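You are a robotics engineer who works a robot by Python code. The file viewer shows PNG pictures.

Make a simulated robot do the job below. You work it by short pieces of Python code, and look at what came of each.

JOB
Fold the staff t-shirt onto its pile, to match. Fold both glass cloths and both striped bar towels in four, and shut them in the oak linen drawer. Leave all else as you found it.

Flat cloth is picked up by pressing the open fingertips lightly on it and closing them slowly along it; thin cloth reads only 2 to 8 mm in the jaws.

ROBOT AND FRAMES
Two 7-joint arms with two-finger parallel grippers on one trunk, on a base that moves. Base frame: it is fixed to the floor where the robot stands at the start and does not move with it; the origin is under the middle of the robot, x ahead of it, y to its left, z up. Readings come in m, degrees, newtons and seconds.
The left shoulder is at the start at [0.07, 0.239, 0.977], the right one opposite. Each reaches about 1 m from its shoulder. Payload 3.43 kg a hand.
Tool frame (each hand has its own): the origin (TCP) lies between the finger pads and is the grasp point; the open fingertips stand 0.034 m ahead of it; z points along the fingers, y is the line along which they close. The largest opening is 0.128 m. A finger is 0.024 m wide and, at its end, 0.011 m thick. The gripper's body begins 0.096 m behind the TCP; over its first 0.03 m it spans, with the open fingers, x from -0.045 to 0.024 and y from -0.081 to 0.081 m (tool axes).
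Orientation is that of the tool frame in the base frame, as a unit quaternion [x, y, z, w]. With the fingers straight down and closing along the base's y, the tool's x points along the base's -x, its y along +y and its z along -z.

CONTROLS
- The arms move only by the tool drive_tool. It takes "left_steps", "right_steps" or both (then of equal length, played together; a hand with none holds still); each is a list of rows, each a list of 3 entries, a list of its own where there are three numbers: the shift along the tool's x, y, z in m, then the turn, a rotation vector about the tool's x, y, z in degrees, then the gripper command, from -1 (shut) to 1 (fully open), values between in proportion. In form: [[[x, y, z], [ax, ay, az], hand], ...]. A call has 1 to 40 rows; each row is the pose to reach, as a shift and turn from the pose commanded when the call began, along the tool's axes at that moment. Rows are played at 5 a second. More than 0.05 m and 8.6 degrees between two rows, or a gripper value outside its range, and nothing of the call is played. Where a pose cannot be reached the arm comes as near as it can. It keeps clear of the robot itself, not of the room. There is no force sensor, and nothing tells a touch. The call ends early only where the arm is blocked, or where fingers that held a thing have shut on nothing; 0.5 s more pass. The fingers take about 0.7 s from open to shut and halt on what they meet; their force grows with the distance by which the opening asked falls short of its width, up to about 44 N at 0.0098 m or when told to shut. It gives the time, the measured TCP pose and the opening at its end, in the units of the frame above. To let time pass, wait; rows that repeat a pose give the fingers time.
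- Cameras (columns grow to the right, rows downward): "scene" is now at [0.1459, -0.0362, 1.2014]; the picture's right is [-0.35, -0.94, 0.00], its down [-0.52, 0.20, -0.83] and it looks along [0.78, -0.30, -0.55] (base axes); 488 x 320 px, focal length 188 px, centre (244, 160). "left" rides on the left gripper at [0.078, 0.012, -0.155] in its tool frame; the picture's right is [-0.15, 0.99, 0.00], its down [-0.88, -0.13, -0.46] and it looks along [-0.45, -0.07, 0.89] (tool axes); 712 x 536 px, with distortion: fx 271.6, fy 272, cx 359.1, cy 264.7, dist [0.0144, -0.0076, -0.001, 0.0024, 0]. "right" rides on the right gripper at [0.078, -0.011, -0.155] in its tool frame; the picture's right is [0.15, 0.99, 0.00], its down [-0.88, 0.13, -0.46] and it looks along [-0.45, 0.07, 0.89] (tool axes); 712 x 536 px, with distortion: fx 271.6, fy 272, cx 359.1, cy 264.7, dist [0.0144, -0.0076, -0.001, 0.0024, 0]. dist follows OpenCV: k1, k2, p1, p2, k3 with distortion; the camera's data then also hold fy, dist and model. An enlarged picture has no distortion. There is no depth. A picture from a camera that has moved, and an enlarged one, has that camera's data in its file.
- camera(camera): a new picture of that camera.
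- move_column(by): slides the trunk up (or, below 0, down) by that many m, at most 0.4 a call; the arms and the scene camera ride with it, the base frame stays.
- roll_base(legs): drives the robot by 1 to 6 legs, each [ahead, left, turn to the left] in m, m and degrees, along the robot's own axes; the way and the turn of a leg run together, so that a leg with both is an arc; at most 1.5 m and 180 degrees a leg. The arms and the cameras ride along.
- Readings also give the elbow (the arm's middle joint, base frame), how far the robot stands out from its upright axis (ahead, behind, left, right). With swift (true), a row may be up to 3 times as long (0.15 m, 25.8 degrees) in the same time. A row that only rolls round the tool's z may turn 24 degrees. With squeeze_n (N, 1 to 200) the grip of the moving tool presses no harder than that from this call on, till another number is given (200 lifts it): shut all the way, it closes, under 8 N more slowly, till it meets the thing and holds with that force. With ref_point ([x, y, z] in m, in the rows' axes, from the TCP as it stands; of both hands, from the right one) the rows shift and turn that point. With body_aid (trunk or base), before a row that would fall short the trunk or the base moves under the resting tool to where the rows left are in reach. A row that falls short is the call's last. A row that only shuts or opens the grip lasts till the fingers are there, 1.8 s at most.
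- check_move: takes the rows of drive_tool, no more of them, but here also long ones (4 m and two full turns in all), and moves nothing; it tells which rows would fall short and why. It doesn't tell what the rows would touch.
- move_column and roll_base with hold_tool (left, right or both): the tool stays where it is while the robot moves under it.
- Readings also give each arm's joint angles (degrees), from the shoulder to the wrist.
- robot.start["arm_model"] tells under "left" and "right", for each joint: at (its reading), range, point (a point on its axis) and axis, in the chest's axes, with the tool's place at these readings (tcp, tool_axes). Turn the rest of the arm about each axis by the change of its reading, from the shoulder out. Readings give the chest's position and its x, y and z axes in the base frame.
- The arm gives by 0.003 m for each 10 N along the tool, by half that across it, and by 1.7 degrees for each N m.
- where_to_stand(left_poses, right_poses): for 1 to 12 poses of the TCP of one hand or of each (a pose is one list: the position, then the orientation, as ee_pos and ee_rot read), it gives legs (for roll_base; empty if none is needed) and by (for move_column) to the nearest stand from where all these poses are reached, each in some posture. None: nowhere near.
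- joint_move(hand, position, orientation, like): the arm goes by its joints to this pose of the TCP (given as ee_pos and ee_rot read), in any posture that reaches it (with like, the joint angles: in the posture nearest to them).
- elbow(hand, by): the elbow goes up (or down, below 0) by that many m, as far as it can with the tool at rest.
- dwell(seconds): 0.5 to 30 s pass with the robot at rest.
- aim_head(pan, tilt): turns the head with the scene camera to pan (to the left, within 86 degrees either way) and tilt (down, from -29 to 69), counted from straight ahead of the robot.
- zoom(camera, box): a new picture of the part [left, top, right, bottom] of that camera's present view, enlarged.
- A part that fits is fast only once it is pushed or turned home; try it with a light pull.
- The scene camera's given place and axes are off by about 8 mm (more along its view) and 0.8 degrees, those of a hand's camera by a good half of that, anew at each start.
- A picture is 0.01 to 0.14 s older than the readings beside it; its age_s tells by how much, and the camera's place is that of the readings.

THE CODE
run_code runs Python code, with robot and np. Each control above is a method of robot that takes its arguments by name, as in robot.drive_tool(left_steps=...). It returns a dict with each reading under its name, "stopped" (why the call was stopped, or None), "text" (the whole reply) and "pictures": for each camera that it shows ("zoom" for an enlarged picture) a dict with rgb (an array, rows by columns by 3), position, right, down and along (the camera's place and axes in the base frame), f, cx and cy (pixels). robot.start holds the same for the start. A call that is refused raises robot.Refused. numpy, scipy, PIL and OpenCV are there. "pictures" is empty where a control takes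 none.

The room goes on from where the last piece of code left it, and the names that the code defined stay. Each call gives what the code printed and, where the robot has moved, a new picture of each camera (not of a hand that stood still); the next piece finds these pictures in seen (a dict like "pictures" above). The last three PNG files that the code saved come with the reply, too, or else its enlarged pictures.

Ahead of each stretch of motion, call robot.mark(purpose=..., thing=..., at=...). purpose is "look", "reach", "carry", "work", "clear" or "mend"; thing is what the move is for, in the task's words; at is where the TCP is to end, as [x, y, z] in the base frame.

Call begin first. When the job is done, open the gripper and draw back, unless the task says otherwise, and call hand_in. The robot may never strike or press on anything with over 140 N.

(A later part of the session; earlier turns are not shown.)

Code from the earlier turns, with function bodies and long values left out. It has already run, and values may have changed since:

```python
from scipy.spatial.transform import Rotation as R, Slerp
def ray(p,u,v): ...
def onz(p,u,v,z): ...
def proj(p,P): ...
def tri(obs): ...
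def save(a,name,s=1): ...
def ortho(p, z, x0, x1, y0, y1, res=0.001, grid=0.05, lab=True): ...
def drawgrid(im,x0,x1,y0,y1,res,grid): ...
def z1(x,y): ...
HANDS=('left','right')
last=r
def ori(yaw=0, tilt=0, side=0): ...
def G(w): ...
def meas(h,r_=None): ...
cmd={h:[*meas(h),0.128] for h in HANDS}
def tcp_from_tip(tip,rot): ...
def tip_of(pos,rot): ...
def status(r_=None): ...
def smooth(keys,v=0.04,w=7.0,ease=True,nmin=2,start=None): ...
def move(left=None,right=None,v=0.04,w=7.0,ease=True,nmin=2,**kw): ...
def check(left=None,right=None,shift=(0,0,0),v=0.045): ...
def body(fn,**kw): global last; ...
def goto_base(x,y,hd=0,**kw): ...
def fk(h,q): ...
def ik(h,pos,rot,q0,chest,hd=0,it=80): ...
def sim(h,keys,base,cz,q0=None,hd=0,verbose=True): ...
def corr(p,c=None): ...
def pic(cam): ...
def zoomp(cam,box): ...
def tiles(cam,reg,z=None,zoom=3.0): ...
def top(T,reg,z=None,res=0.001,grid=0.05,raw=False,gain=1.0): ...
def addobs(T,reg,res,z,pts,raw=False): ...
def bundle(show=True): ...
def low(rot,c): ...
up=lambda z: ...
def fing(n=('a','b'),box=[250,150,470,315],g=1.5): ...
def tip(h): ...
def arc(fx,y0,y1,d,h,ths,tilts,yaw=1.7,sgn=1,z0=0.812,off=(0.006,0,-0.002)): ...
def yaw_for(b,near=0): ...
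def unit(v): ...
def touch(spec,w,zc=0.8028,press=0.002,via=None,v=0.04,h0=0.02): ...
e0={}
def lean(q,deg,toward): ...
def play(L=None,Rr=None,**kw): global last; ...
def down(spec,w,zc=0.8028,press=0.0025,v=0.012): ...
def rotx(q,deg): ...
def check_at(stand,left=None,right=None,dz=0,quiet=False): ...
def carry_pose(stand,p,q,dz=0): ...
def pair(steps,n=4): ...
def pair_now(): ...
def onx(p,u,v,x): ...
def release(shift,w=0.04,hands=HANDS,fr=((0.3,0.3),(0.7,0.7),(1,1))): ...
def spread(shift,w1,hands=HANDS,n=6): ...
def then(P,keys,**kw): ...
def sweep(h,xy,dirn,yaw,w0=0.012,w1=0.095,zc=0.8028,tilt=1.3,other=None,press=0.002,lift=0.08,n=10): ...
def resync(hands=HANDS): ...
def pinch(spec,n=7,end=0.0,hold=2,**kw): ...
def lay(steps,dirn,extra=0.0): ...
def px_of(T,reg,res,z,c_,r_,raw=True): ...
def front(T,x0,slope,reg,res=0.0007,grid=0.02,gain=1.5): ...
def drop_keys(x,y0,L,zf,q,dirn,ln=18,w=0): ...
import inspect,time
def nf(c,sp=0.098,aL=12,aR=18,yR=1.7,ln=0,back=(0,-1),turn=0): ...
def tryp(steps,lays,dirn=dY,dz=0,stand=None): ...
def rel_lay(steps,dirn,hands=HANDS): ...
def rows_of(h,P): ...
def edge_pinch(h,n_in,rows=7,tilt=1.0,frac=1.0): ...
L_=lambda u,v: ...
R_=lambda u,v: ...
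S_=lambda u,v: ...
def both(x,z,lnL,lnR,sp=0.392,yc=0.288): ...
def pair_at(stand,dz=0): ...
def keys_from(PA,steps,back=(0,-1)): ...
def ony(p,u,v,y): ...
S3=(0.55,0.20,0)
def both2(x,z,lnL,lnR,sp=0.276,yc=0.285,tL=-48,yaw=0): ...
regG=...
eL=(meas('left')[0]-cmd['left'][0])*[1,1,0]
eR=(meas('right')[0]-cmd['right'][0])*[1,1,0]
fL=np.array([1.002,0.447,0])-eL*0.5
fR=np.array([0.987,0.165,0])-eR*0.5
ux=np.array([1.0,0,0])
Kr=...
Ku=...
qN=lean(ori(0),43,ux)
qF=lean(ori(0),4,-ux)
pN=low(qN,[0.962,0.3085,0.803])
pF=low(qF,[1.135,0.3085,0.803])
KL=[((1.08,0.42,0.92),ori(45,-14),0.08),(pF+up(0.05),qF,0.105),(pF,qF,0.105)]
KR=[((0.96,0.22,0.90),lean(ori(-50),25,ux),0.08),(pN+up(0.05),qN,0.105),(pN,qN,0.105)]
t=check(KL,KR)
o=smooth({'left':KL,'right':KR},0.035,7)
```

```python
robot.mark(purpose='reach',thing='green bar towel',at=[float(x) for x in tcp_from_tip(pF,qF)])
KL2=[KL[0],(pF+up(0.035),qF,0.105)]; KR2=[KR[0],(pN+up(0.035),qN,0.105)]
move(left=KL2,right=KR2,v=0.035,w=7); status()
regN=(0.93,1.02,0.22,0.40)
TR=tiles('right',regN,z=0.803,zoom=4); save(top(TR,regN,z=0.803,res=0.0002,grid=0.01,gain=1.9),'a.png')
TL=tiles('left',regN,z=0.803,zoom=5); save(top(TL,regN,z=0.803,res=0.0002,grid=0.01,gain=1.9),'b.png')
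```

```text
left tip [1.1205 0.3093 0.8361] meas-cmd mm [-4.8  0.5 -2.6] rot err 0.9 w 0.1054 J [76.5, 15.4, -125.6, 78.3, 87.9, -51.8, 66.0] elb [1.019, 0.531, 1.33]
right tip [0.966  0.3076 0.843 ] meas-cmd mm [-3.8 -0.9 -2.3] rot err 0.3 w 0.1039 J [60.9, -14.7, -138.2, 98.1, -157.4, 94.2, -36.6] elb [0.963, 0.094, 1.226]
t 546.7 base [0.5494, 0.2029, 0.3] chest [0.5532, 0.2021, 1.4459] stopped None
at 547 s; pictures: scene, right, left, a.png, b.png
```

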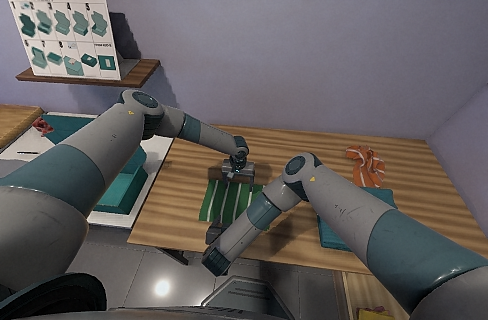

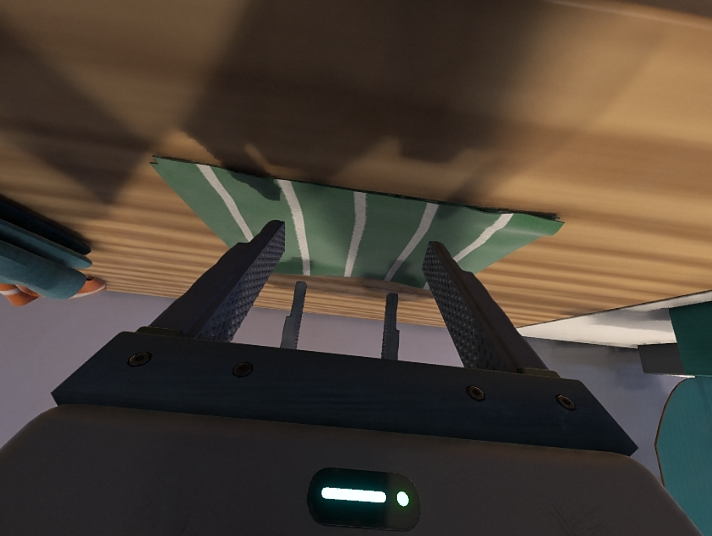

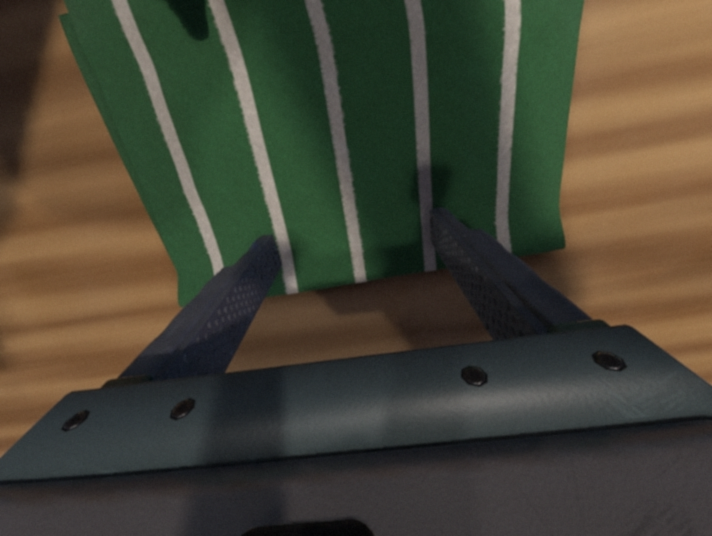

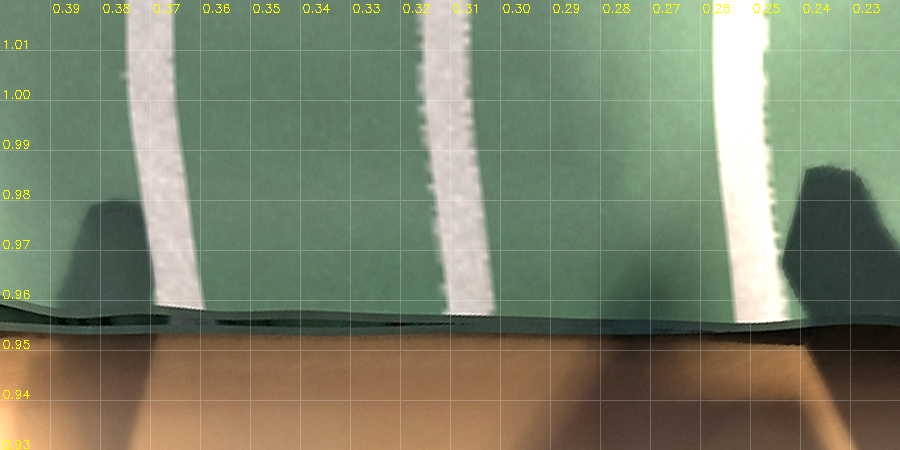

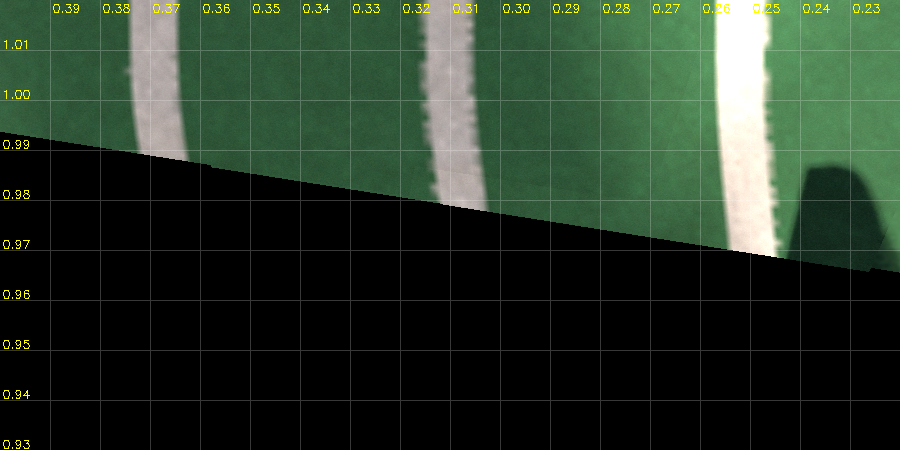

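```python
eL=meas('left')[0]-cmd['left'][0]; eR=meas('right')[0]-cmd['right'][0]
down({'left':(np.array([1.135,0.309])-eL[:2],qF),'right':(np.array([0.9635,0.3065])-eR[:2],qN)},0.105,zc=0.8030,press=0.0026)
fing(n=(None,'b'),box=[220,150,500,300],g=2.0)
gL=(meas('left')[0]-cmd['left'][0]-e0['left'])[2]; gR=(meas('right')[0]-cmd['right'][0]-e0['right'])[2]
if min(gL,gR)>0.0012:
    robot.mark(purpose='work',thing='green bar towel',at=[1.05,0.30,0.84])
    sh=np.array([0,-0.0125,0])
    pinch({'left':sh,'right':sh},n=12,hold=1)
    status(); fing(n=('c','d'),box=[250,130,470,330],g=2.0)
```

```text
left give mm 2.1 tip [1.1254 0.3097 0.8032] w 0.1053
right give mm 3.0 tip [0.9719 0.3064 0.8108] w 0.1039
left tip [1.1251 0.2977 0.8039] meas-cmd mm [-5.4  1.4 -1.3] rot err 0.7 w 0.0036 J [72.4, 12.7, -124.7, 71.8, 87.5, -51.1, 64.0] elb [1.013, 0.512, 1.3]
right tip [0.9723 0.2944 0.811 ] meas-cmd mm [-3.  -0.6 -0.7] rot err 0.7 w 0.005 J [56.9, -11.7, -138.3, 94.1, -162.7, 91.9, -39.0] elb [0.953, 0.072, 1.199]
t 551.3 base [0.5494, 0.2029, 0.3] chest [0.5526, 0.2018, 1.4456] stopped None
at 551 s; pictures: scene, right, left, b.png, c.png, d.png
```

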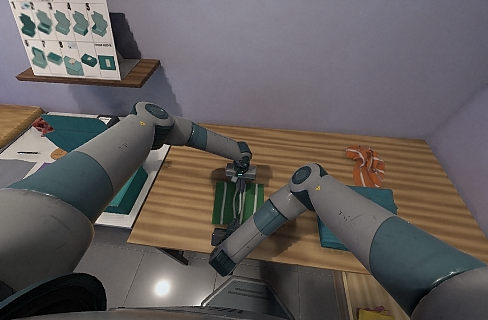

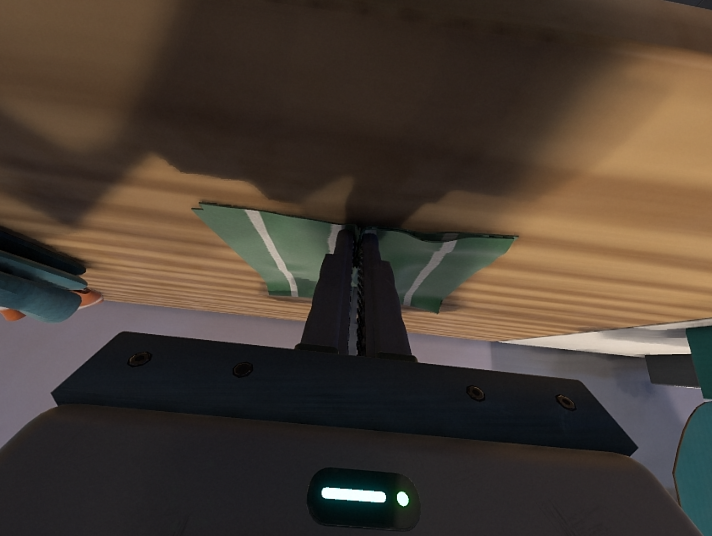

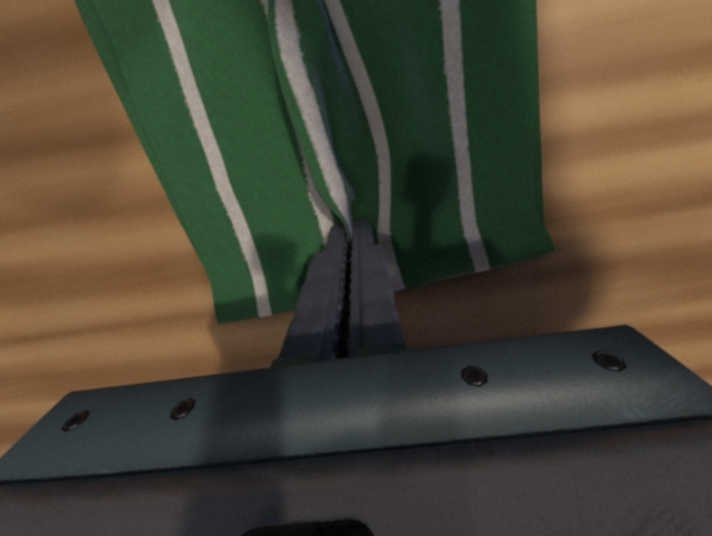

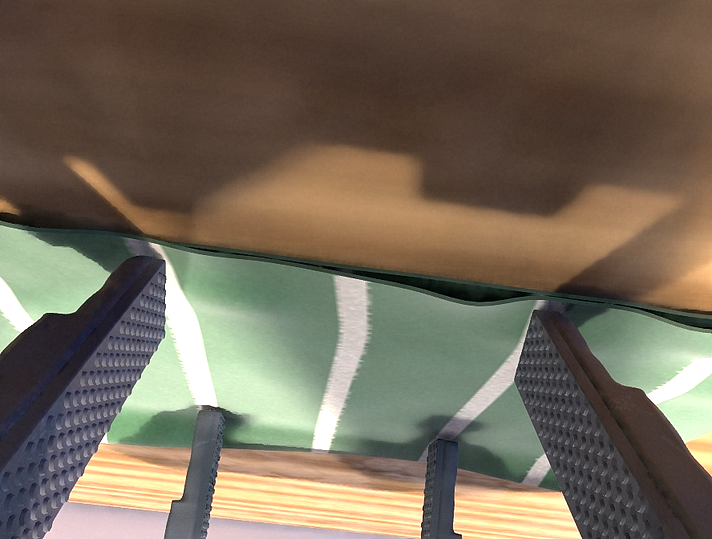

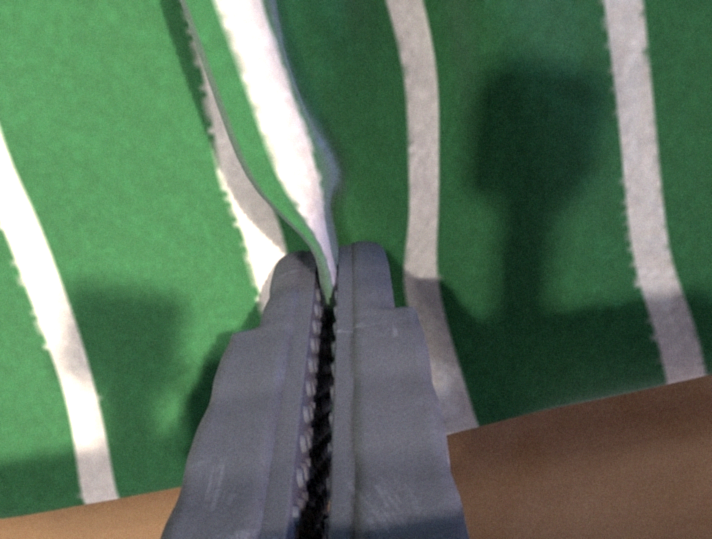

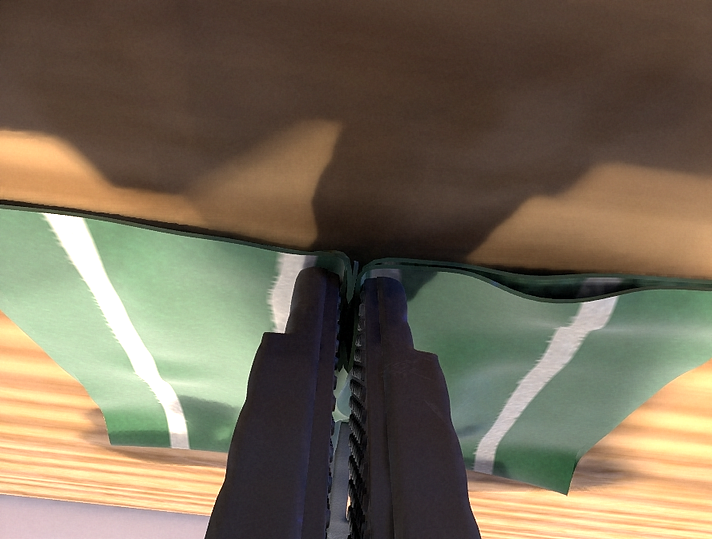

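```python
tl,tr=tip('left'),tip('right'); 
KL=[(tl+[0,-0.005,0.07],qF,0),(tl+[0.03,-0.05,0.17],qF,0),(tl+[0.06,-0.10,0.235],qF,0)]
KR=[(tr+[0,-0.005,0.07],qN,0),(tr+[0.028,-0.05,0.166],lean(ori(0),33,ux),0),(tr+[0.055,-0.10,0.229],lean(ori(0),24,ux),0)]
t=check(KL,KR)
if 'every row' in t:
    robot.mark(purpose='work',thing='green bar towel',at=[1.1,0.2,1.07])
    move(left=KL,right=KR,v=0.025,w=5); status(); print(pair_now()); time.sleep(2)
    fing(box=[230,60,490,330],g=2.0)
    p=pic('scene'); uv=proj(corr(p),[tip('right')-up(0.04)])[0]; print(uv)
    z=zoomp('scene',[uv[0]-45,uv[1]-35,uv[0]+45,uv[1]+25]); save(np.clip(z['rgb']*1.9,0,255),'c.png',2)
```

```text
every row is in reach
left tip [1.1851 0.1925 1.0362] meas-cmd mm [-4.9 -3.8 -4. ] rot err 1.3 w 0.0035 J [91.3, 6.0, -115.2, 73.9, 103.2, -69.0, 63.7] elb [1.045, 0.459, 1.439]
right tip [1.0281 0.1926 1.0402] meas-cmd mm [-2.3 -2.3 -0.4] rot err 0.9 w 0.005 J [86.6, 11.9, -115.9, 128.1, -131.3, 85.4, -54.8] elb [1.043, -0.095, 1.404]
t 554.5 base [0.5493, 0.2029, 0.3] chest [0.5542, 0.2004, 1.4431] stopped None
(array([1.1066, 0.1926, 1.0382]), np.float64(-0.035575032812043036), np.float64(0.15712116831062248))
[263.2766 191.8432]
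at 555 s; pictures: scene, right, left, a.png, b.png, c.png
```

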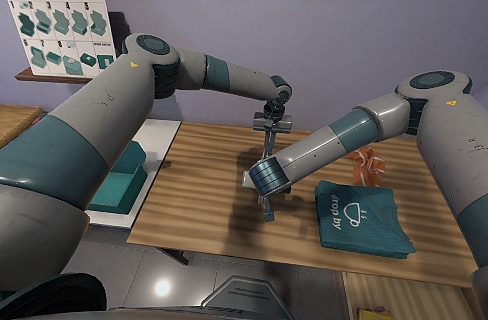

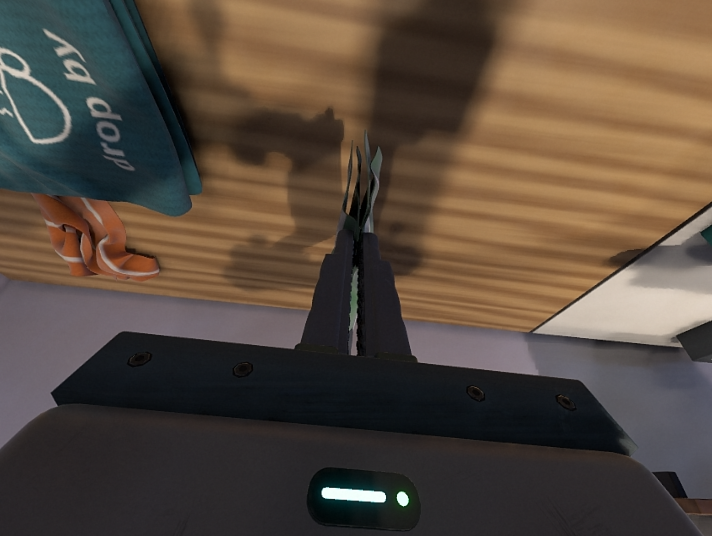

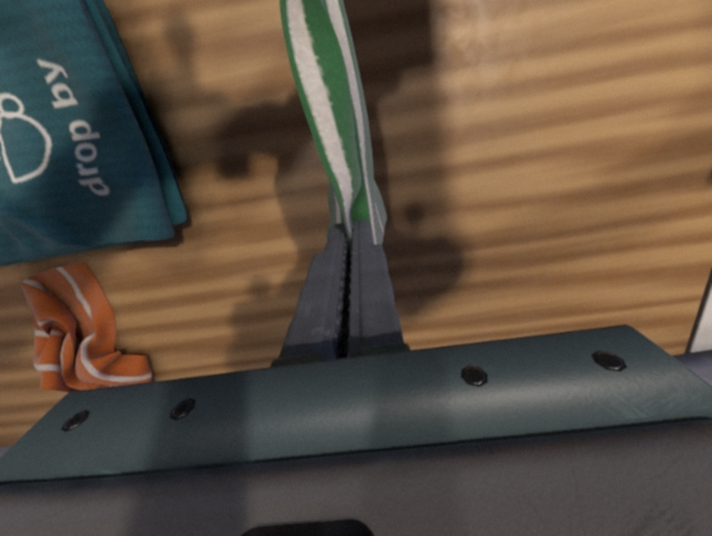

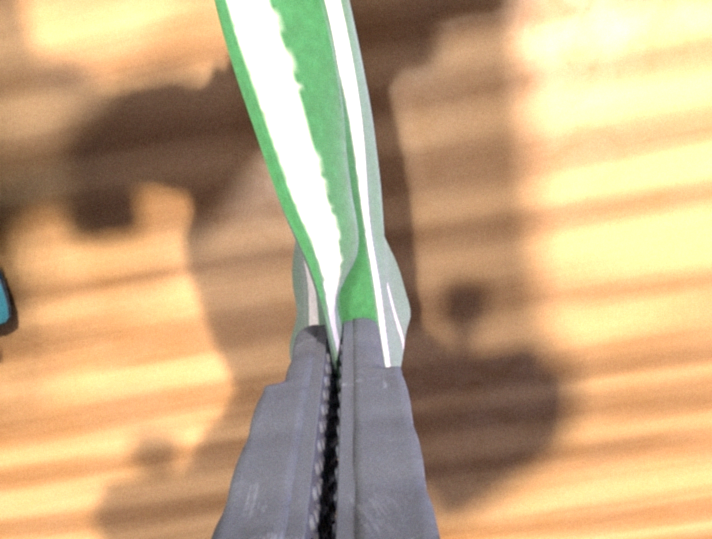

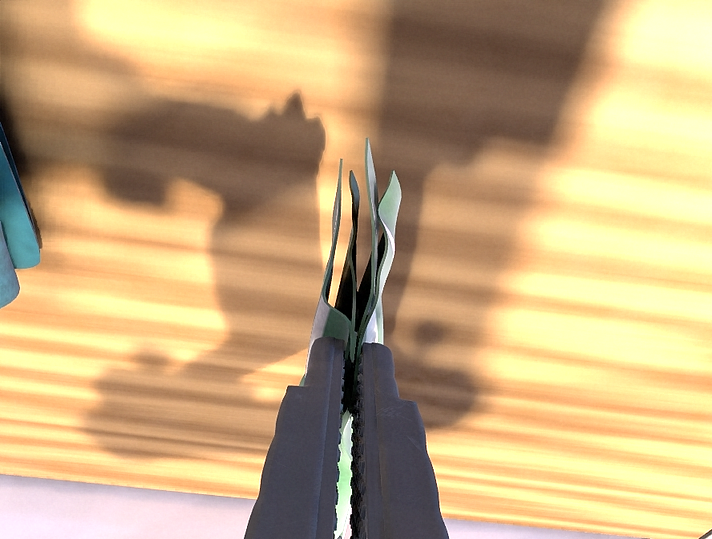

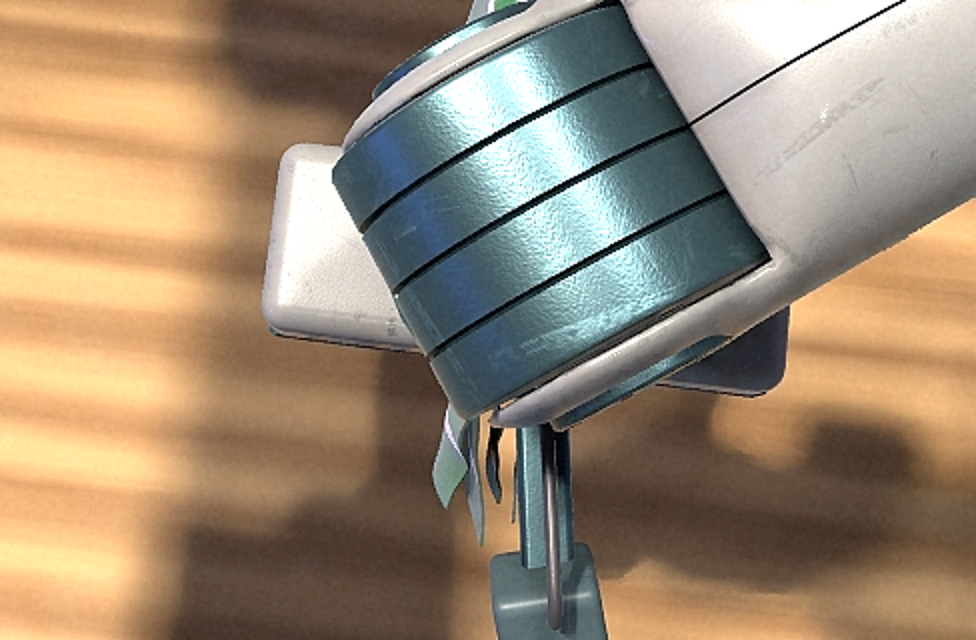

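```python
import time, inspect
status()
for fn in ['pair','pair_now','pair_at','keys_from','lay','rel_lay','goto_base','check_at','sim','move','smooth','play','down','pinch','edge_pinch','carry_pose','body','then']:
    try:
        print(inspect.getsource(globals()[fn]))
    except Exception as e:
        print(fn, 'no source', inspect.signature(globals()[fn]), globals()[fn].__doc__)
```

```text
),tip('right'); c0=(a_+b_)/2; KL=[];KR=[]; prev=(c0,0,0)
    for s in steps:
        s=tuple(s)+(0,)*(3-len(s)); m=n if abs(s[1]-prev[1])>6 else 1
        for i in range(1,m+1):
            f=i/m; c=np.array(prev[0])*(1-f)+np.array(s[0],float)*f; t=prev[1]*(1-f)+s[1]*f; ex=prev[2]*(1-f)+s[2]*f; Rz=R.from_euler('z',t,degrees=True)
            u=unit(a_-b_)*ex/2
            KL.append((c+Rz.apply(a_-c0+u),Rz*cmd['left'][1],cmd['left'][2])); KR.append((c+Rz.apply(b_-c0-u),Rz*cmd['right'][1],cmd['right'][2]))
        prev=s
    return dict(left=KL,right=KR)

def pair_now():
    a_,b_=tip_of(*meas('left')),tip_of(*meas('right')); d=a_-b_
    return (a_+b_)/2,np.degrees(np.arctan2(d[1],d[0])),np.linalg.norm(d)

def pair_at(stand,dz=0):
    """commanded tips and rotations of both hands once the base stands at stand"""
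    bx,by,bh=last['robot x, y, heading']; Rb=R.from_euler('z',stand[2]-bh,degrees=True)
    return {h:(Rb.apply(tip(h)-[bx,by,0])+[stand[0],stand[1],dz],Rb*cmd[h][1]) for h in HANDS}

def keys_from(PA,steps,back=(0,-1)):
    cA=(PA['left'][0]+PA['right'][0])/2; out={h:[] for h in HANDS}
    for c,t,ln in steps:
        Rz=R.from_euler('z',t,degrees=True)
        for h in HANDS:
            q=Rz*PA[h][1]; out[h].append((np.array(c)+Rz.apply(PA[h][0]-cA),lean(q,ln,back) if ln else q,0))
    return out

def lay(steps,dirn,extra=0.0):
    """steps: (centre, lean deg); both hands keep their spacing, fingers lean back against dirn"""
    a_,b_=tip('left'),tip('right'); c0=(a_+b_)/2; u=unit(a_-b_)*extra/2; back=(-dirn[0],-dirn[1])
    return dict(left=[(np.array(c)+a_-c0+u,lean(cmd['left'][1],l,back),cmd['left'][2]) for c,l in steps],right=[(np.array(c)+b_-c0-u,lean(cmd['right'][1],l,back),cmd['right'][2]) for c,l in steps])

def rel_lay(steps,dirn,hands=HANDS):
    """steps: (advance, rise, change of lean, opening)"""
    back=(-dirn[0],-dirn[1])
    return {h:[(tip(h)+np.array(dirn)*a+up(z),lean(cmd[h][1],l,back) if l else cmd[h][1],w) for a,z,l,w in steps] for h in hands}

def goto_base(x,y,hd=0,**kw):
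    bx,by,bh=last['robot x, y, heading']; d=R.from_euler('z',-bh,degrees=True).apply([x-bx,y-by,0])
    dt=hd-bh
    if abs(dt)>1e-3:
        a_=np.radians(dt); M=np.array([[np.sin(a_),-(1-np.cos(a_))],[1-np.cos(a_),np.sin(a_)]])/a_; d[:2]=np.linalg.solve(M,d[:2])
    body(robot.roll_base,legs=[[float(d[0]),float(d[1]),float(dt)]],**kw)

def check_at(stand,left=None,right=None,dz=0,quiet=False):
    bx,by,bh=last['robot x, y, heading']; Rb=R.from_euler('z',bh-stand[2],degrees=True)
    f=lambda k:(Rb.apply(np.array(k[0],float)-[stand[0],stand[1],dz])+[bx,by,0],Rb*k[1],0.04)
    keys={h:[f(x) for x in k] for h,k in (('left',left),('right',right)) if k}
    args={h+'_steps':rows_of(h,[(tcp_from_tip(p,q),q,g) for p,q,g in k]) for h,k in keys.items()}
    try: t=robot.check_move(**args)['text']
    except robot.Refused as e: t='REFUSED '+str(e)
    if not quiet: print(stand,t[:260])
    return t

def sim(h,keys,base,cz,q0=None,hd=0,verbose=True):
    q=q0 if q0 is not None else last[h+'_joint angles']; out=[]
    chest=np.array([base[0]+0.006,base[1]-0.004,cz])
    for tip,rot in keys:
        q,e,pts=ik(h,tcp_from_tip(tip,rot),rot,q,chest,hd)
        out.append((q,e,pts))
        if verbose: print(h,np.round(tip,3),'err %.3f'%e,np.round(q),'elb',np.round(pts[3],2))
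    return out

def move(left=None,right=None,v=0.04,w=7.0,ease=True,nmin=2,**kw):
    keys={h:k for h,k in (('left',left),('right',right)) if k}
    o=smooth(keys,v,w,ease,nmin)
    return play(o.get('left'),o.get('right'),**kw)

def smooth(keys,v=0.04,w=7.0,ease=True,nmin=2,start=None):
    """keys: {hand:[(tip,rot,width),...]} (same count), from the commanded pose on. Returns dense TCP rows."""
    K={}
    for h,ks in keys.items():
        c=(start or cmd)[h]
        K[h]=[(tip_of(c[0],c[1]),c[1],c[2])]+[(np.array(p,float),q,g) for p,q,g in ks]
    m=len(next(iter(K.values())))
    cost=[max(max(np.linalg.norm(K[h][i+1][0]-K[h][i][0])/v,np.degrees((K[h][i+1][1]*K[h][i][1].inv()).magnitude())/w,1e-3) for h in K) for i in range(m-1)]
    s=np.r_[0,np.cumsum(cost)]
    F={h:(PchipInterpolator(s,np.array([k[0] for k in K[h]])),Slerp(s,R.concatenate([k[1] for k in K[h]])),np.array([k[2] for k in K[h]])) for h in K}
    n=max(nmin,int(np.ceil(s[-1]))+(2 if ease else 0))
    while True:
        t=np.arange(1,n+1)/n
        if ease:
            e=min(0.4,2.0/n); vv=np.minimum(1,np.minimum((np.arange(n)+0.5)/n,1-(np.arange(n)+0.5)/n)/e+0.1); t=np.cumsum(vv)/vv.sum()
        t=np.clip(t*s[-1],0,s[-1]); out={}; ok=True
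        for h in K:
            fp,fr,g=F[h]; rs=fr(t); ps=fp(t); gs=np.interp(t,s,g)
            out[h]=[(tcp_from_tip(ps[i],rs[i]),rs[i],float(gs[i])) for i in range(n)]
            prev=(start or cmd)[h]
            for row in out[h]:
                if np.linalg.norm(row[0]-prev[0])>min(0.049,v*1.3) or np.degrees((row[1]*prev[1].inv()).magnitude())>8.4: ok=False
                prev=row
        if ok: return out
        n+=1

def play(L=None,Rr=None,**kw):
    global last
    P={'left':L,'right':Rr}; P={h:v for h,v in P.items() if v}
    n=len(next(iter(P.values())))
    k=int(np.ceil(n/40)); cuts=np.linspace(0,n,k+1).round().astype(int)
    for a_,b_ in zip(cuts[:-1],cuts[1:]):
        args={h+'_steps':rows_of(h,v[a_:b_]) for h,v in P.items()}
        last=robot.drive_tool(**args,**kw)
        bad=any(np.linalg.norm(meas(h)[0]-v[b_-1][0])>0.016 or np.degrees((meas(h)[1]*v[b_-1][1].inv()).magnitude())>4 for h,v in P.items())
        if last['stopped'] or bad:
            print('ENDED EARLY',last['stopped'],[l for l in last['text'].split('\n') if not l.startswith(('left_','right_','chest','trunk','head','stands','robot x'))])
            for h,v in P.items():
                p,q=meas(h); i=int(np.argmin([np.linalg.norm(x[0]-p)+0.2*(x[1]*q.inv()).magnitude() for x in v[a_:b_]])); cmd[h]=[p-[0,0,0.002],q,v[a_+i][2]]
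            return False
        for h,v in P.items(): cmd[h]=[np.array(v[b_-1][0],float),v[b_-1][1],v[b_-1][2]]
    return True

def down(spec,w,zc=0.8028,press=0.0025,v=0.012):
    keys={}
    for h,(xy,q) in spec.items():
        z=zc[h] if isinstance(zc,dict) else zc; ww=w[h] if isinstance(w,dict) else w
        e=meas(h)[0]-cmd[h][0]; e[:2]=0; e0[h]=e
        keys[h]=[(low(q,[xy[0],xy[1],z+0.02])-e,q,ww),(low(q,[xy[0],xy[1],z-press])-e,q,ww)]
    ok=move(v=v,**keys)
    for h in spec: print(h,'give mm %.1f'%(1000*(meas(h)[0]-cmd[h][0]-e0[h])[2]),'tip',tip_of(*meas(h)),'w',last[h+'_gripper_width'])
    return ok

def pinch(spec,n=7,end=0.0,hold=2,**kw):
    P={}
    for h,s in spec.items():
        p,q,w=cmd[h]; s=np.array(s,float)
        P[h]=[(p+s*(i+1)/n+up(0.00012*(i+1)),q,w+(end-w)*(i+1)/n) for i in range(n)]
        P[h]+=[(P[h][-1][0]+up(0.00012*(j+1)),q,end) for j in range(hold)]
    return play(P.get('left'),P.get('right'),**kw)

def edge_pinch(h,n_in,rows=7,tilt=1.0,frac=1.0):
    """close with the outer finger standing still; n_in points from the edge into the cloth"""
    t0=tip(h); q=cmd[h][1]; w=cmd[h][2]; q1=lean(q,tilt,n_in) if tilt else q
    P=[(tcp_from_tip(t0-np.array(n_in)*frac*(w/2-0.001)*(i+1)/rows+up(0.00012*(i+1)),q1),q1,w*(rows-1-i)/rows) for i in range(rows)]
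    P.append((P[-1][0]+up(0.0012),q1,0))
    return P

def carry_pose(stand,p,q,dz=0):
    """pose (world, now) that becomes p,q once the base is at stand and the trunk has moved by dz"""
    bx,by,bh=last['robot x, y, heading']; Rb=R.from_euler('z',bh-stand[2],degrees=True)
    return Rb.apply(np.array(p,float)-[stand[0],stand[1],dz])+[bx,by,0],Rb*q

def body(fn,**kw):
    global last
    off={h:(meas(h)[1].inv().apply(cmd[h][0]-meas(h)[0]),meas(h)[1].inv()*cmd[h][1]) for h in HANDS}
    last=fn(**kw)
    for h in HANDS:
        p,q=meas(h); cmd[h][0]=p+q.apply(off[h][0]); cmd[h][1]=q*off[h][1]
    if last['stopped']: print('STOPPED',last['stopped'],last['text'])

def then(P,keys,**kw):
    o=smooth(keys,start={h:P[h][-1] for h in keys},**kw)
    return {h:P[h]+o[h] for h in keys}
at 555 s; pictures: none, as the robot has not moved
```

```python
status()
print(last['text'])
cs=pic('scene'); cl=pic('left'); cr=pic('right')
import PIL.Image as I
I.fromarray(cs['rgb']).resize((976,640),I.LANCZOS).save('s.png')
I.fromarray(cl['rgb']).save('l.png'); I.fromarray(cr['rgb']).save('r.png')
```

```text
left tip [1.1851 0.1925 1.0362] meas-cmd mm [-4.9 -3.8 -4. ] rot err 1.3 w 0.0035 J [91.3, 6.0, -115.2, 73.9, 103.2, -69.0, 63.7] elb [1.045, 0.459, 1.439]
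right tip [1.0281 0.1926 1.0402] meas-cmd mm [-2.3 -2.3 -0.4] rot err 0.9 w 0.005 J [86.6, 11.9, -115.9, 128.1, -131.3, 85.4, -54.8] elb [1.043, -0.095, 1.404]
t 554.5 base [0.5493, 0.2029, 0.3] chest [0.5542, 0.2004, 1.4431] stopped None
time: 554.5
left_ee_pos: [1.1882, 0.1922, 1.0701]
left_ee_rot: [0.0, 0.999, 0.005, -0.045]
left_gripper_width: 0.0035
left_joint angles: [91.3, 6.0, -115.2, 73.9, 103.2, -69.0, 63.7]
left_elbow: [1.045, 0.459, 1.439]
right_ee_pos: [1.0138, 0.1926, 1.0711]
right_ee_rot: [0.002, 0.977, 0.001, 0.215]
right_gripper_width: 0.005
right_joint angles: [86.6, 11.9, -115.9, 128.1, -131.3, 85.4, -54.8]
right_elbow: [1.043, -0.095, 1.404]
left joints allow a turn about the tool's z of: [230.0, -110.0]
right joints allow a turn about the tool's z of: [260.0, -150.0]
trunk travel left (down, up): [-0.927, 0.013]
robot x, y, heading: [0.5493, 0.2029, 0.3]
stands out: [0.72, 0.3, 0.34, 0.38]
chest position: [0.5542, 0.2004, 1.4431]
chest axes: [[1.0, 0.0077, -0.0047], [-0.0077, 1.0, 0.0001], [0.0047, 0.0, 1.0]]
head pan, tilt: [8.1, 52.0]
at 555 s; pictures: s.png, l.png, r.png
```

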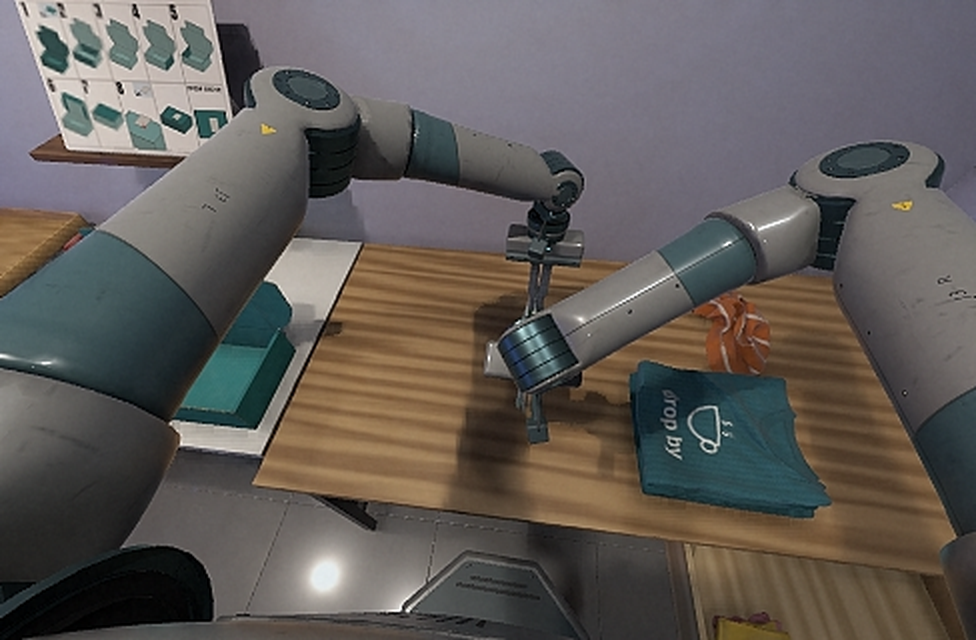

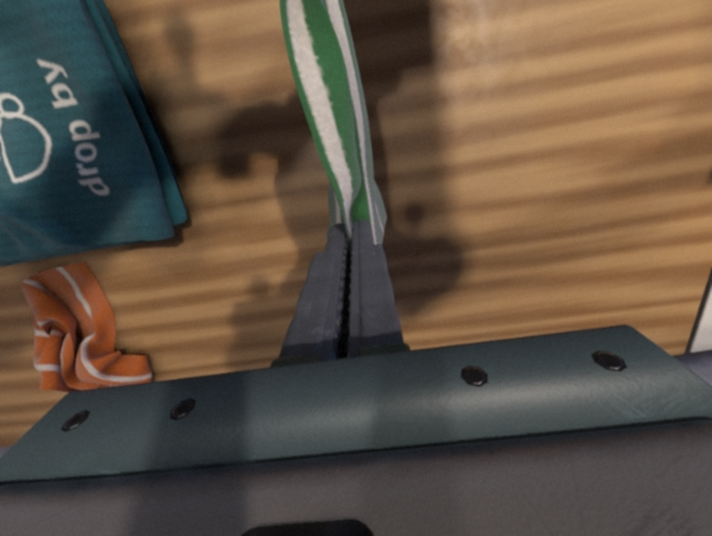

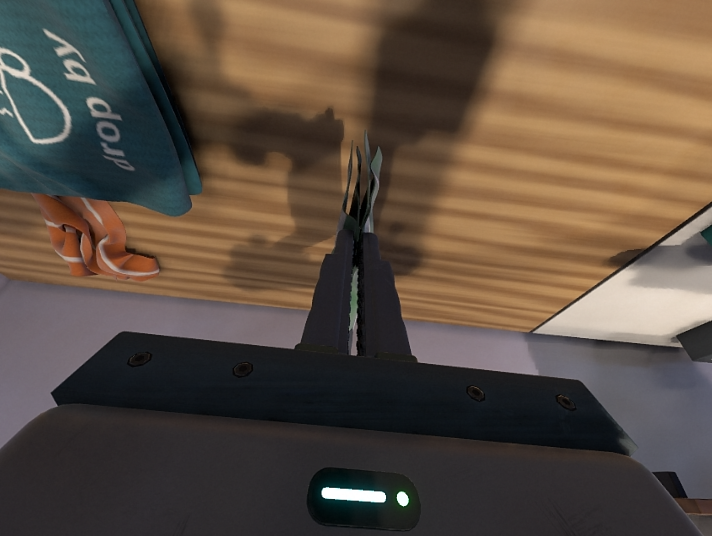

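```python
print(cmd['left'][1].as_quat(),cmd['right'][1].as_quat(),tip('left'),tip('right'))
Rz=R.from_euler('z',1.7,degrees=True)
def poseG(c,ln,tl=2,tr=13,sp=0.157):
    c=np.array(c,float)
    qL=Rz*lean(ori(0),tl,(-1,0)); qR=Rz*lean(ori(0),tr,(1,0))
    back=(np.sin(np.radians(1.7)),-np.cos(np.radians(1.7)))
    if ln: qL=lean(qL,ln,back); qR=lean(qR,ln,back)
    return (c+Rz.apply([sp/2,0,0]),qL),(c-Rz.apply([sp/2,0,0]),qR)
path=[((0.716,-0.595,0.86),0),((0.716,-0.59,0.785),0),((0.715,-0.55,0.745),12),((0.713,-0.47,0.684),24),((0.712,-0.43,0.70),10)]
for st in [(0.40,0.0,-48),(0.38,-0.03,-42),(0.36,-0.08,-36),(0.33,-0.12,-30)]:
  for cz in [1.24]:
    print('==',st,cz)
    # start: carried pose
    KL=[poseG(c,l)[0] for c,l in path]; KR=[poseG(c,l)[1] for c,l in path]
    dz=cz-1.4431
    # from now to first pose in the body frame
    for h,K in (('left',KL),('right',KR)):
        p0,q0=carry_pose(st,K[0][0],K[0][1],dz)
        a=tip(h); qa=cmd[h][1]; sl=Slerp([0,1],R.concatenate([qa,q0]))
        o=sim(h,[(a+(p0-a)*f,sl(f)) for f in np.linspace(0,1,6)],(0.549,0.203),1.4431,verbose=False)
        print(h,'pre',np.round(p0,3))
        sim(h,K,st[:2],cz,q0=o[-1][0],hd=st[2])
```

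```text
[ 0.      0.9994  0.     -0.0349] [0.     0.9781 0.     0.2079] [1.1907 0.196  1.0402] [1.03   0.1949 1.0404]
== (0.4, 0.0, -48) 1.24
left pre [1.254 0.103 1.063]
left [ 0.794 -0.593  0.86 ] err 0.000 [  86.   -8. -105.   46.   99.  -76.  103.] elb [ 0.84 -0.26  1.2 ]
left [ 0.794 -0.588  0.785] err 0.000 [  79.  -10. -106.   41.   95.  -73.  101.] elb [ 0.83 -0.26  1.15]
left [ 0.793 -0.548  0.745] err 0.000 [  78.    5. -109.   70.   80.  -56.  121.] elb [ 0.91 -0.2   1.14]
left [ 0.791 -0.468  0.684] err 0.000 [  69.   19. -110.   92.   48.  -47.  142.] elb [ 0.97 -0.11  1.08]
left [ 0.79  -0.428  0.7  ] err 0.000 [  75.   16. -112.   91.   67.  -56.  134.] elb [ 0.97 -0.13  1.12]
right pre [ 1.153 -0.017  1.063]
right [ 0.638 -0.597  0.86 ] err 0.000 [  98.   46. -120.  109.  -96.   52. -166.] elb [ 0.27 -0.64  1.27]
right [ 0.638 -0.592  0.785] err 0.000 [  89.   44. -120.  105. -104.   48. -164.] elb [ 0.29 -0.64  1.22]
right [ 0.637 -0.552  0.745] err 0.000 [  78.   41. -115.  114. -132.   61. -142.] elb [ 0.3  -0.63  1.16]
right [ 0.635 -0.472  0.684] err 0.000 [  63.   30. -115.  117. -156.   81. -127.] elb [ 0.36 -0.59  1.06]
right [ 0.634 -0.432  0.7  ] err 0.000 [  64.   34. -109.  120. -144.   72. -131.] elb [ 0.33 -0.6   1.07]
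== (0.38, -0.03, -42) 1.24
left pre [1.235 0.066 1.063]
left [ 0.794 -0.593  0.86 ] err 0.000 [  85.  -12. -105.   45.   99.  -77.  100.] elb [ 0.82 -0.26  1.2 ]
left [ 0.794 -0.588  0.785] err 0.000 [  78.  -13. -105.   40.   94.  -73.   97.] elb [ 0.81 -0.26  1.15]
left [ 0.793 -0.548  0.745] err 0.000 [  77.    2. -109.   70.   81.  -56.  116.] elb [ 0.89 -0.19  1.14]
left [ 0.791 -0.468  0.684] err 0.000 [  69.   16. -111.   90.   51.  -46.  136.] elb [ 0.95 -0.09  1.08]
left [ 0.79  -0.428  0.7  ] err 0.000 [  74.   14. -112.   90.   68.  -56.  129.] elb [ 0.95 -0.12  1.12]
right pre [ 1.122 -0.043  1.063]
right [ 0.638 -0.597  0.86 ] err 0.000 [  97.   51. -120.  115. -102.   54. -157.] elb [ 0.28 -0.68  1.26]
right [ 0.638 -0.592  0.785] err 0.000 [  88.   49. -119.  111. -110.   50. -154.] elb [ 0.3  -0.68  1.21]
right [ 0.637 -0.552  0.745] err 0.000 [  77.   44. -115.  119. -136.   64. -134.] elb [ 0.33 -0.67  1.15]
right [ 0.635 -0.472  0.684] err 0.000 [  63.   31. -116.  120. -156.   85. -119.] elb [ 0.39 -0.62  1.06]
right [ 0.634 -0.432  0.7  ] err 0.000 [  63.   35. -110.  123. -146.   76. -123.] elb [ 0.37 -0.64  1.07]
== (0.36, -0.08, -36) 1.24
left pre [1.203 0.047 1.063]
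left [ 0.794 -0.593  0.86 ] err 0.000 [  86.  -11. -105.   53.   98.  -76.  101.] elb [ 0.83 -0.26  1.2 ]
left [ 0.794 -0.588  0.785] err 0.000 [  79.  -12. -106.   48.   93.  -73.   99.] elb [ 0.81 -0.26  1.15]
left [ 0.793 -0.548  0.745] err 0.000 [  77.    1. -109.   73.   79.  -56.  115.] elb [ 0.89 -0.19  1.14]
left [ 0.791 -0.468  0.684] err 0.000 [  69.   16. -111.   93.   51.  -45.  131.] elb [ 0.93 -0.08  1.08]
left [ 0.79  -0.428  0.7  ] err 0.000 [  74.   14. -112.   93.   67.  -56.  125.] elb [ 0.93 -0.11  1.11]
right pre [ 1.079 -0.05   1.063]
right [ 0.638 -0.597  0.86 ] err 0.000 [  95.   55. -118.  124. -109.   58. -144.] elb [ 0.3  -0.74  1.25]
right [ 0.638 -0.592  0.785] err 0.000 [  85.   53. -118.  119. -118.   54. -142.] elb [ 0.32 -0.74  1.2 ]
right [ 0.637 -0.552  0.745] err 0.000 [  75.   45. -115.  125. -140.   70. -124.] elb [ 0.36 -0.73  1.14]
right [ 0.635 -0.472  0.684] err 0.000 [  62.   28. -118.  122. -155.   91. -110.] elb [ 0.45 -0.66  1.05]
right [ 0.634 -0.432  0.7  ] err 0.000 [  62.   33. -111.  126. -148.   81. -113.] elb [ 0.42 -0.68  1.05]
== (0.33, -0.12, -30) 1.24
left pre [1.189 0.029 1.063]
left [ 0.794 -0.593  0.86 ] err 0.000 [  86.  -13. -104.   53.   97.  -77.   97.] elb [ 0.81 -0.26  1.2 ]
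left [ 0.794 -0.588  0.785] err 0.000 [  78.  -14. -106.   48.   92.  -73.   95.] elb [ 0.79 -0.26  1.15]
left [ 0.793 -0.548  0.745] err 0.000 [  77.    0. -109.   73.   80.  -57.  109.] elb [ 0.86 -0.18  1.13]
left [ 0.791 -0.468  0.684] err 0.000 [  69.   15. -111.   91.   55.  -43.  123.] elb [ 0.89 -0.07  1.08]
left [ 0.79  -0.428  0.7  ] err 0.000 [  74.   13. -112.   91.   69.  -56.  118.] elb [ 0.9  -0.09  1.11]
right pre [ 1.056 -0.054  1.063]
right [ 0.638 -0.597  0.86 ] err 0.000 [  94.   57. -117.  128. -113.   61. -135.] elb [ 0.33 -0.79  1.24]
right [ 0.638 -0.592  0.785] err 0.000 [  83.   55. -117.  124. -123.   57. -132.] elb [ 0.34 -0.79  1.2 ]
right [ 0.637 -0.552  0.745] err 0.000 [  73.   44. -115.  127. -141.   74. -116.] elb [ 0.4  -0.76  1.13]
right [ 0.635 -0.472  0.684] err 0.000 [  62.   26. -119.  122. -152.   94. -102.] elb [ 0.49 -0.67  1.04]
right [ 0.634 -0.432  0.7  ] err 0.000 [  62.   31. -112.  127. -147.   84. -105.] elb [ 0.47 -0.7   1.05]
at 555 s; pictures: none, as the robot has not moved
```

```python
st=(0.395,0.005,-48); czG=1.225; dz=czG-1.4431
KL=[poseG(c,l)[0] for c,l in path]; KR=[poseG(c,l)[1] for c,l in path]
sp_now=np.linalg.norm(tip('left')-tip('right')); print('cmd spacing',sp_now)
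a0,b0=poseG((0.712,-0.585,0.85),0,sp=sp_now)
pL=carry_pose(st,a0[0],a0[1],dz); pR=carry_pose(st,b0[0],b0[1],dz)
# path with the pair turning about its centre
c0=(tip('left')+tip('right'))/2; c1=(pL[0]+pR[0])/2
ang=np.degrees(np.arctan2(*(pL[0]-pR[0])[[1,0]])); print(c0,c1,ang)
ang0=np.degrees(np.arctan2(*(tip('left')-tip('right'))[[1,0]]))
KLp=[];KRp=[]
for f in np.linspace(0,1,7)[1:]:
    c=c0+(c1-c0)*f; t=ang0+(ang-ang0)*f; Rt=R.from_euler('z',t,degrees=True)
    KLp.append((c+Rt.apply([sp_now/2,0,0]),Rt*lean(ori(0),4+(2-4)*f,(-1,0)),0))
    KRp.append((c-Rt.apply([sp_now/2,0,0]),Rt*lean(ori(0),24+(13-24)*f,(1,0)),0))
print(KLp[-1][0],pL[0],np.degrees((KLp[-1][1]*pL[1].inv()).magnitude()),np.degrees((KRp[-1][1]*pR[1].inv()).magnitude()))
check(KLp,KRp)
pre=[(k[0],k[1]) for k in KLp],[(k[0],k[1]) for k in KRp]
def back_world(k):
    bx,by,bh=last['robot x, y, heading']; Rb=R.from_euler('z',st[2]-bh,degrees=True)
    return (Rb.apply(k[0]-[bx,by,0])+[st[0],st[1],dz],Rb*k[1])
check_at(st,[back_world(k) for k in pre[0]]+KL[1:],[back_world(k) for k in pre[1]]+KR[1:],dz)
```

```text
cmd spacing 0.1607387989884286
[1.1103 0.1955 1.0403] [1.2007 0.0471 1.0681] 49.999999999999964
[1.2524 0.1087 1.0681] [1.2524 0.1087 1.0681] 3.1824220012304414e-14 4.505280282410235e-14
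every row is in reach
(0.395, 0.005, -48) every row is in reach
at 555 s; pictures: scene
```

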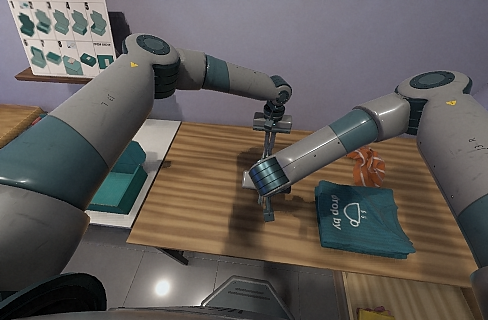

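```python
spG=0.158
KLp=[];KRp=[]
for f in np.linspace(0,1,7)[1:]:
    c=c0+(c1-c0)*f; t=ang0+(ang-ang0)*f; Rt=R.from_euler('z',t,degrees=True); s_=sp_now+(spG-sp_now)*f
    KLp.append((c+Rt.apply([s_/2,0,0]),Rt*lean(ori(0),4+(2-4)*f,(-1,0)),0))
    KRp.append((c-Rt.apply([s_/2,0,0]),Rt*lean(ori(0),24+(14-24)*f,(1,0)),0))
robot.mark(purpose='carry',thing='green striped bar towel',at=[0.79,-0.47,0.72])
ok=move(KLp,KRp,v=0.03,w=6)
status()
if ok:
    goto_base(*st)
    status()
    body(robot.aim_head,pan=0,tilt=55)
    time.sleep(2)
    cs=pic('scene'); cl=pic('left'); cr=pic('right')
    print(pair_now())
```

```text
left tip [1.248  0.1022 1.0626] meas-cmd mm [-2.8 -5.6 -5.5] rot err 1.1 w 0.0035 J [89.7, -8.5, -114.6, 48.1, 109.3, -72.0, 102.4] elb [1.035, 0.351, 1.432]
right tip [ 1.1456 -0.0146  1.0689] meas-cmd mm [-4.7 -1.5  0.7] rot err 1.0 w 0.0049 J [102.0, 44.8, -126.2, 111.7, -97.9, 47.0, -161.2] elb [0.941, -0.319, 1.496]
t 558.1 base [0.5494, 0.2029, 0.3] chest [0.5545, 0.1982, 1.4476] stopped None
left tip [ 0.7918 -0.5832  1.0627] meas-cmd mm [-6.1 -1.7 -5.5] rot err 1.1 w 0.0035 J [89.9, -8.3, -114.7, 48.7, 109.2, -71.7, 103.1] elb [0.834, -0.26, 1.433]
right tip [ 0.6365 -0.5857  1.0686] meas-cmd mm [-4.3  2.5  0.7] rot err 1.0 w 0.0048 J [102.0, 44.6, -126.2, 111.6, -97.9, 47.1, -161.4] elb [0.273, -0.639, 1.496]
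t 560.9 base [0.3945, -0.0015, -47.6] chest [0.3987, -0.004, 1.4475] stopped None
(array([ 0.7122, -0.5854,  1.0655]), np.float64(0.7236339942698693), np.float64(0.15405474003562197))
at 563 s; pictures: scene, right, left
```

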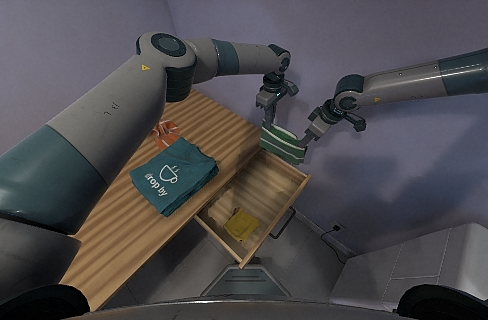

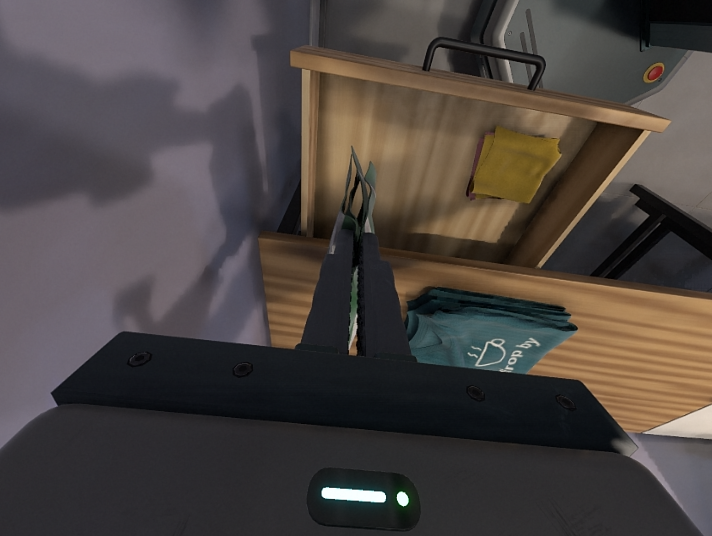

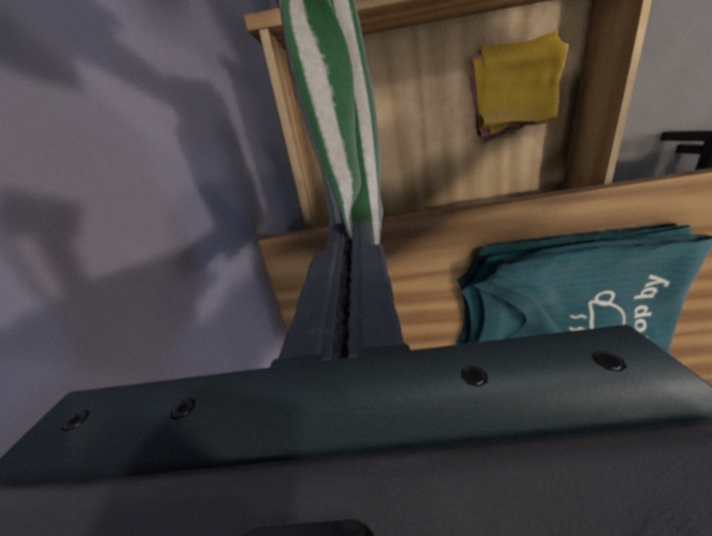

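```python
z=zoomp('scene',[245,95,330,175])
I.fromarray(z['rgb']).save('z.png'); print(z['rgb'].shape)
for h in HANDS: 
    t=tip_of(*meas(h)); print(h,proj(z,t),proj(z,t-[0,0,0.11]),proj(z,t+[0,0,0.05]))
# drawer landmarks from right cam
for (u,v,zz,n) in [(291,52,0.77,'front panel outer corner right'),(668,120,0.77,'front panel corner left'),(260,235,0.8006,'table corner'),(540,268,0.8006,'table edge'),(318,72,0.76,'inner right side at front'),(314,236,0.76,'inner right at table'),(470,198,0.68,'pink corner'),(485,130,0.69,'corner')]:
    print(n,onz(cr,u,v,zz))
for (u,v,zz,n) in [(260,240,0.8006,'table corner'),(610,183,0.8006,'table edge'),(272,28,0.76,'inner right front')]:
    print(n,onz(cl,u,v,zz))
```

```text
(320, 488, 3)
left [[168.1655 132.5381]] [[158.3025 199.033 ]] [[173.4313  97.036 ]]
right [[294.9759 205.0196]] [[270.3862 268.6845]] [[308.2844 170.5625]]
front panel outer corner right [ 0.5645 -0.7046  0.77  ]
front panel corner left [ 0.5434 -0.1507  0.77  ]
table corner [ 0.8604 -0.7544  0.8006]
table edge [ 0.8244 -0.1813  0.8006]
inner right side at front [ 0.5813 -0.6681  0.76  ]
inner right at table [ 0.8711 -0.6532  0.76  ]
pink corner [ 0.7579 -0.3315  0.68  ]
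corner [ 0.6223 -0.3707  0.69  ]
table corner [ 0.8589 -0.7656  0.8006]
table edge [ 0.8273 -0.1804  0.8006]
inner right front [ 0.5627 -0.6834  0.76  ]
at 563 s; pictures: z.png
```

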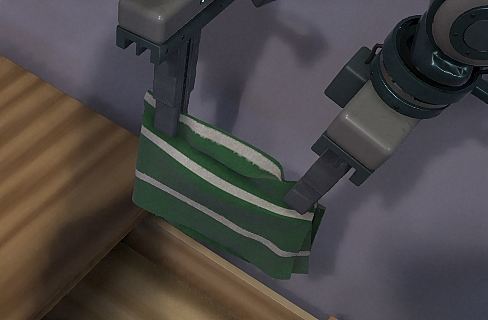

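```python
reg=(0.45,1.0,-0.8,-0.1)
Ts=tiles('scene',reg,0.77,4); Tr=tiles('right',reg,0.77,2.5)
save(top(Ts,reg,0.77,0.001,0.05,gain=1.5),'a.png'); save(top(Tr,reg,0.77,0.001,0.05,gain=1.3),'b.png'); save(top(Ts,reg,0.8006,0.001,0.05,gain=1.5),'c.png')
```

```text
at 563 s; pictures: a.png, b.png, c.png
```

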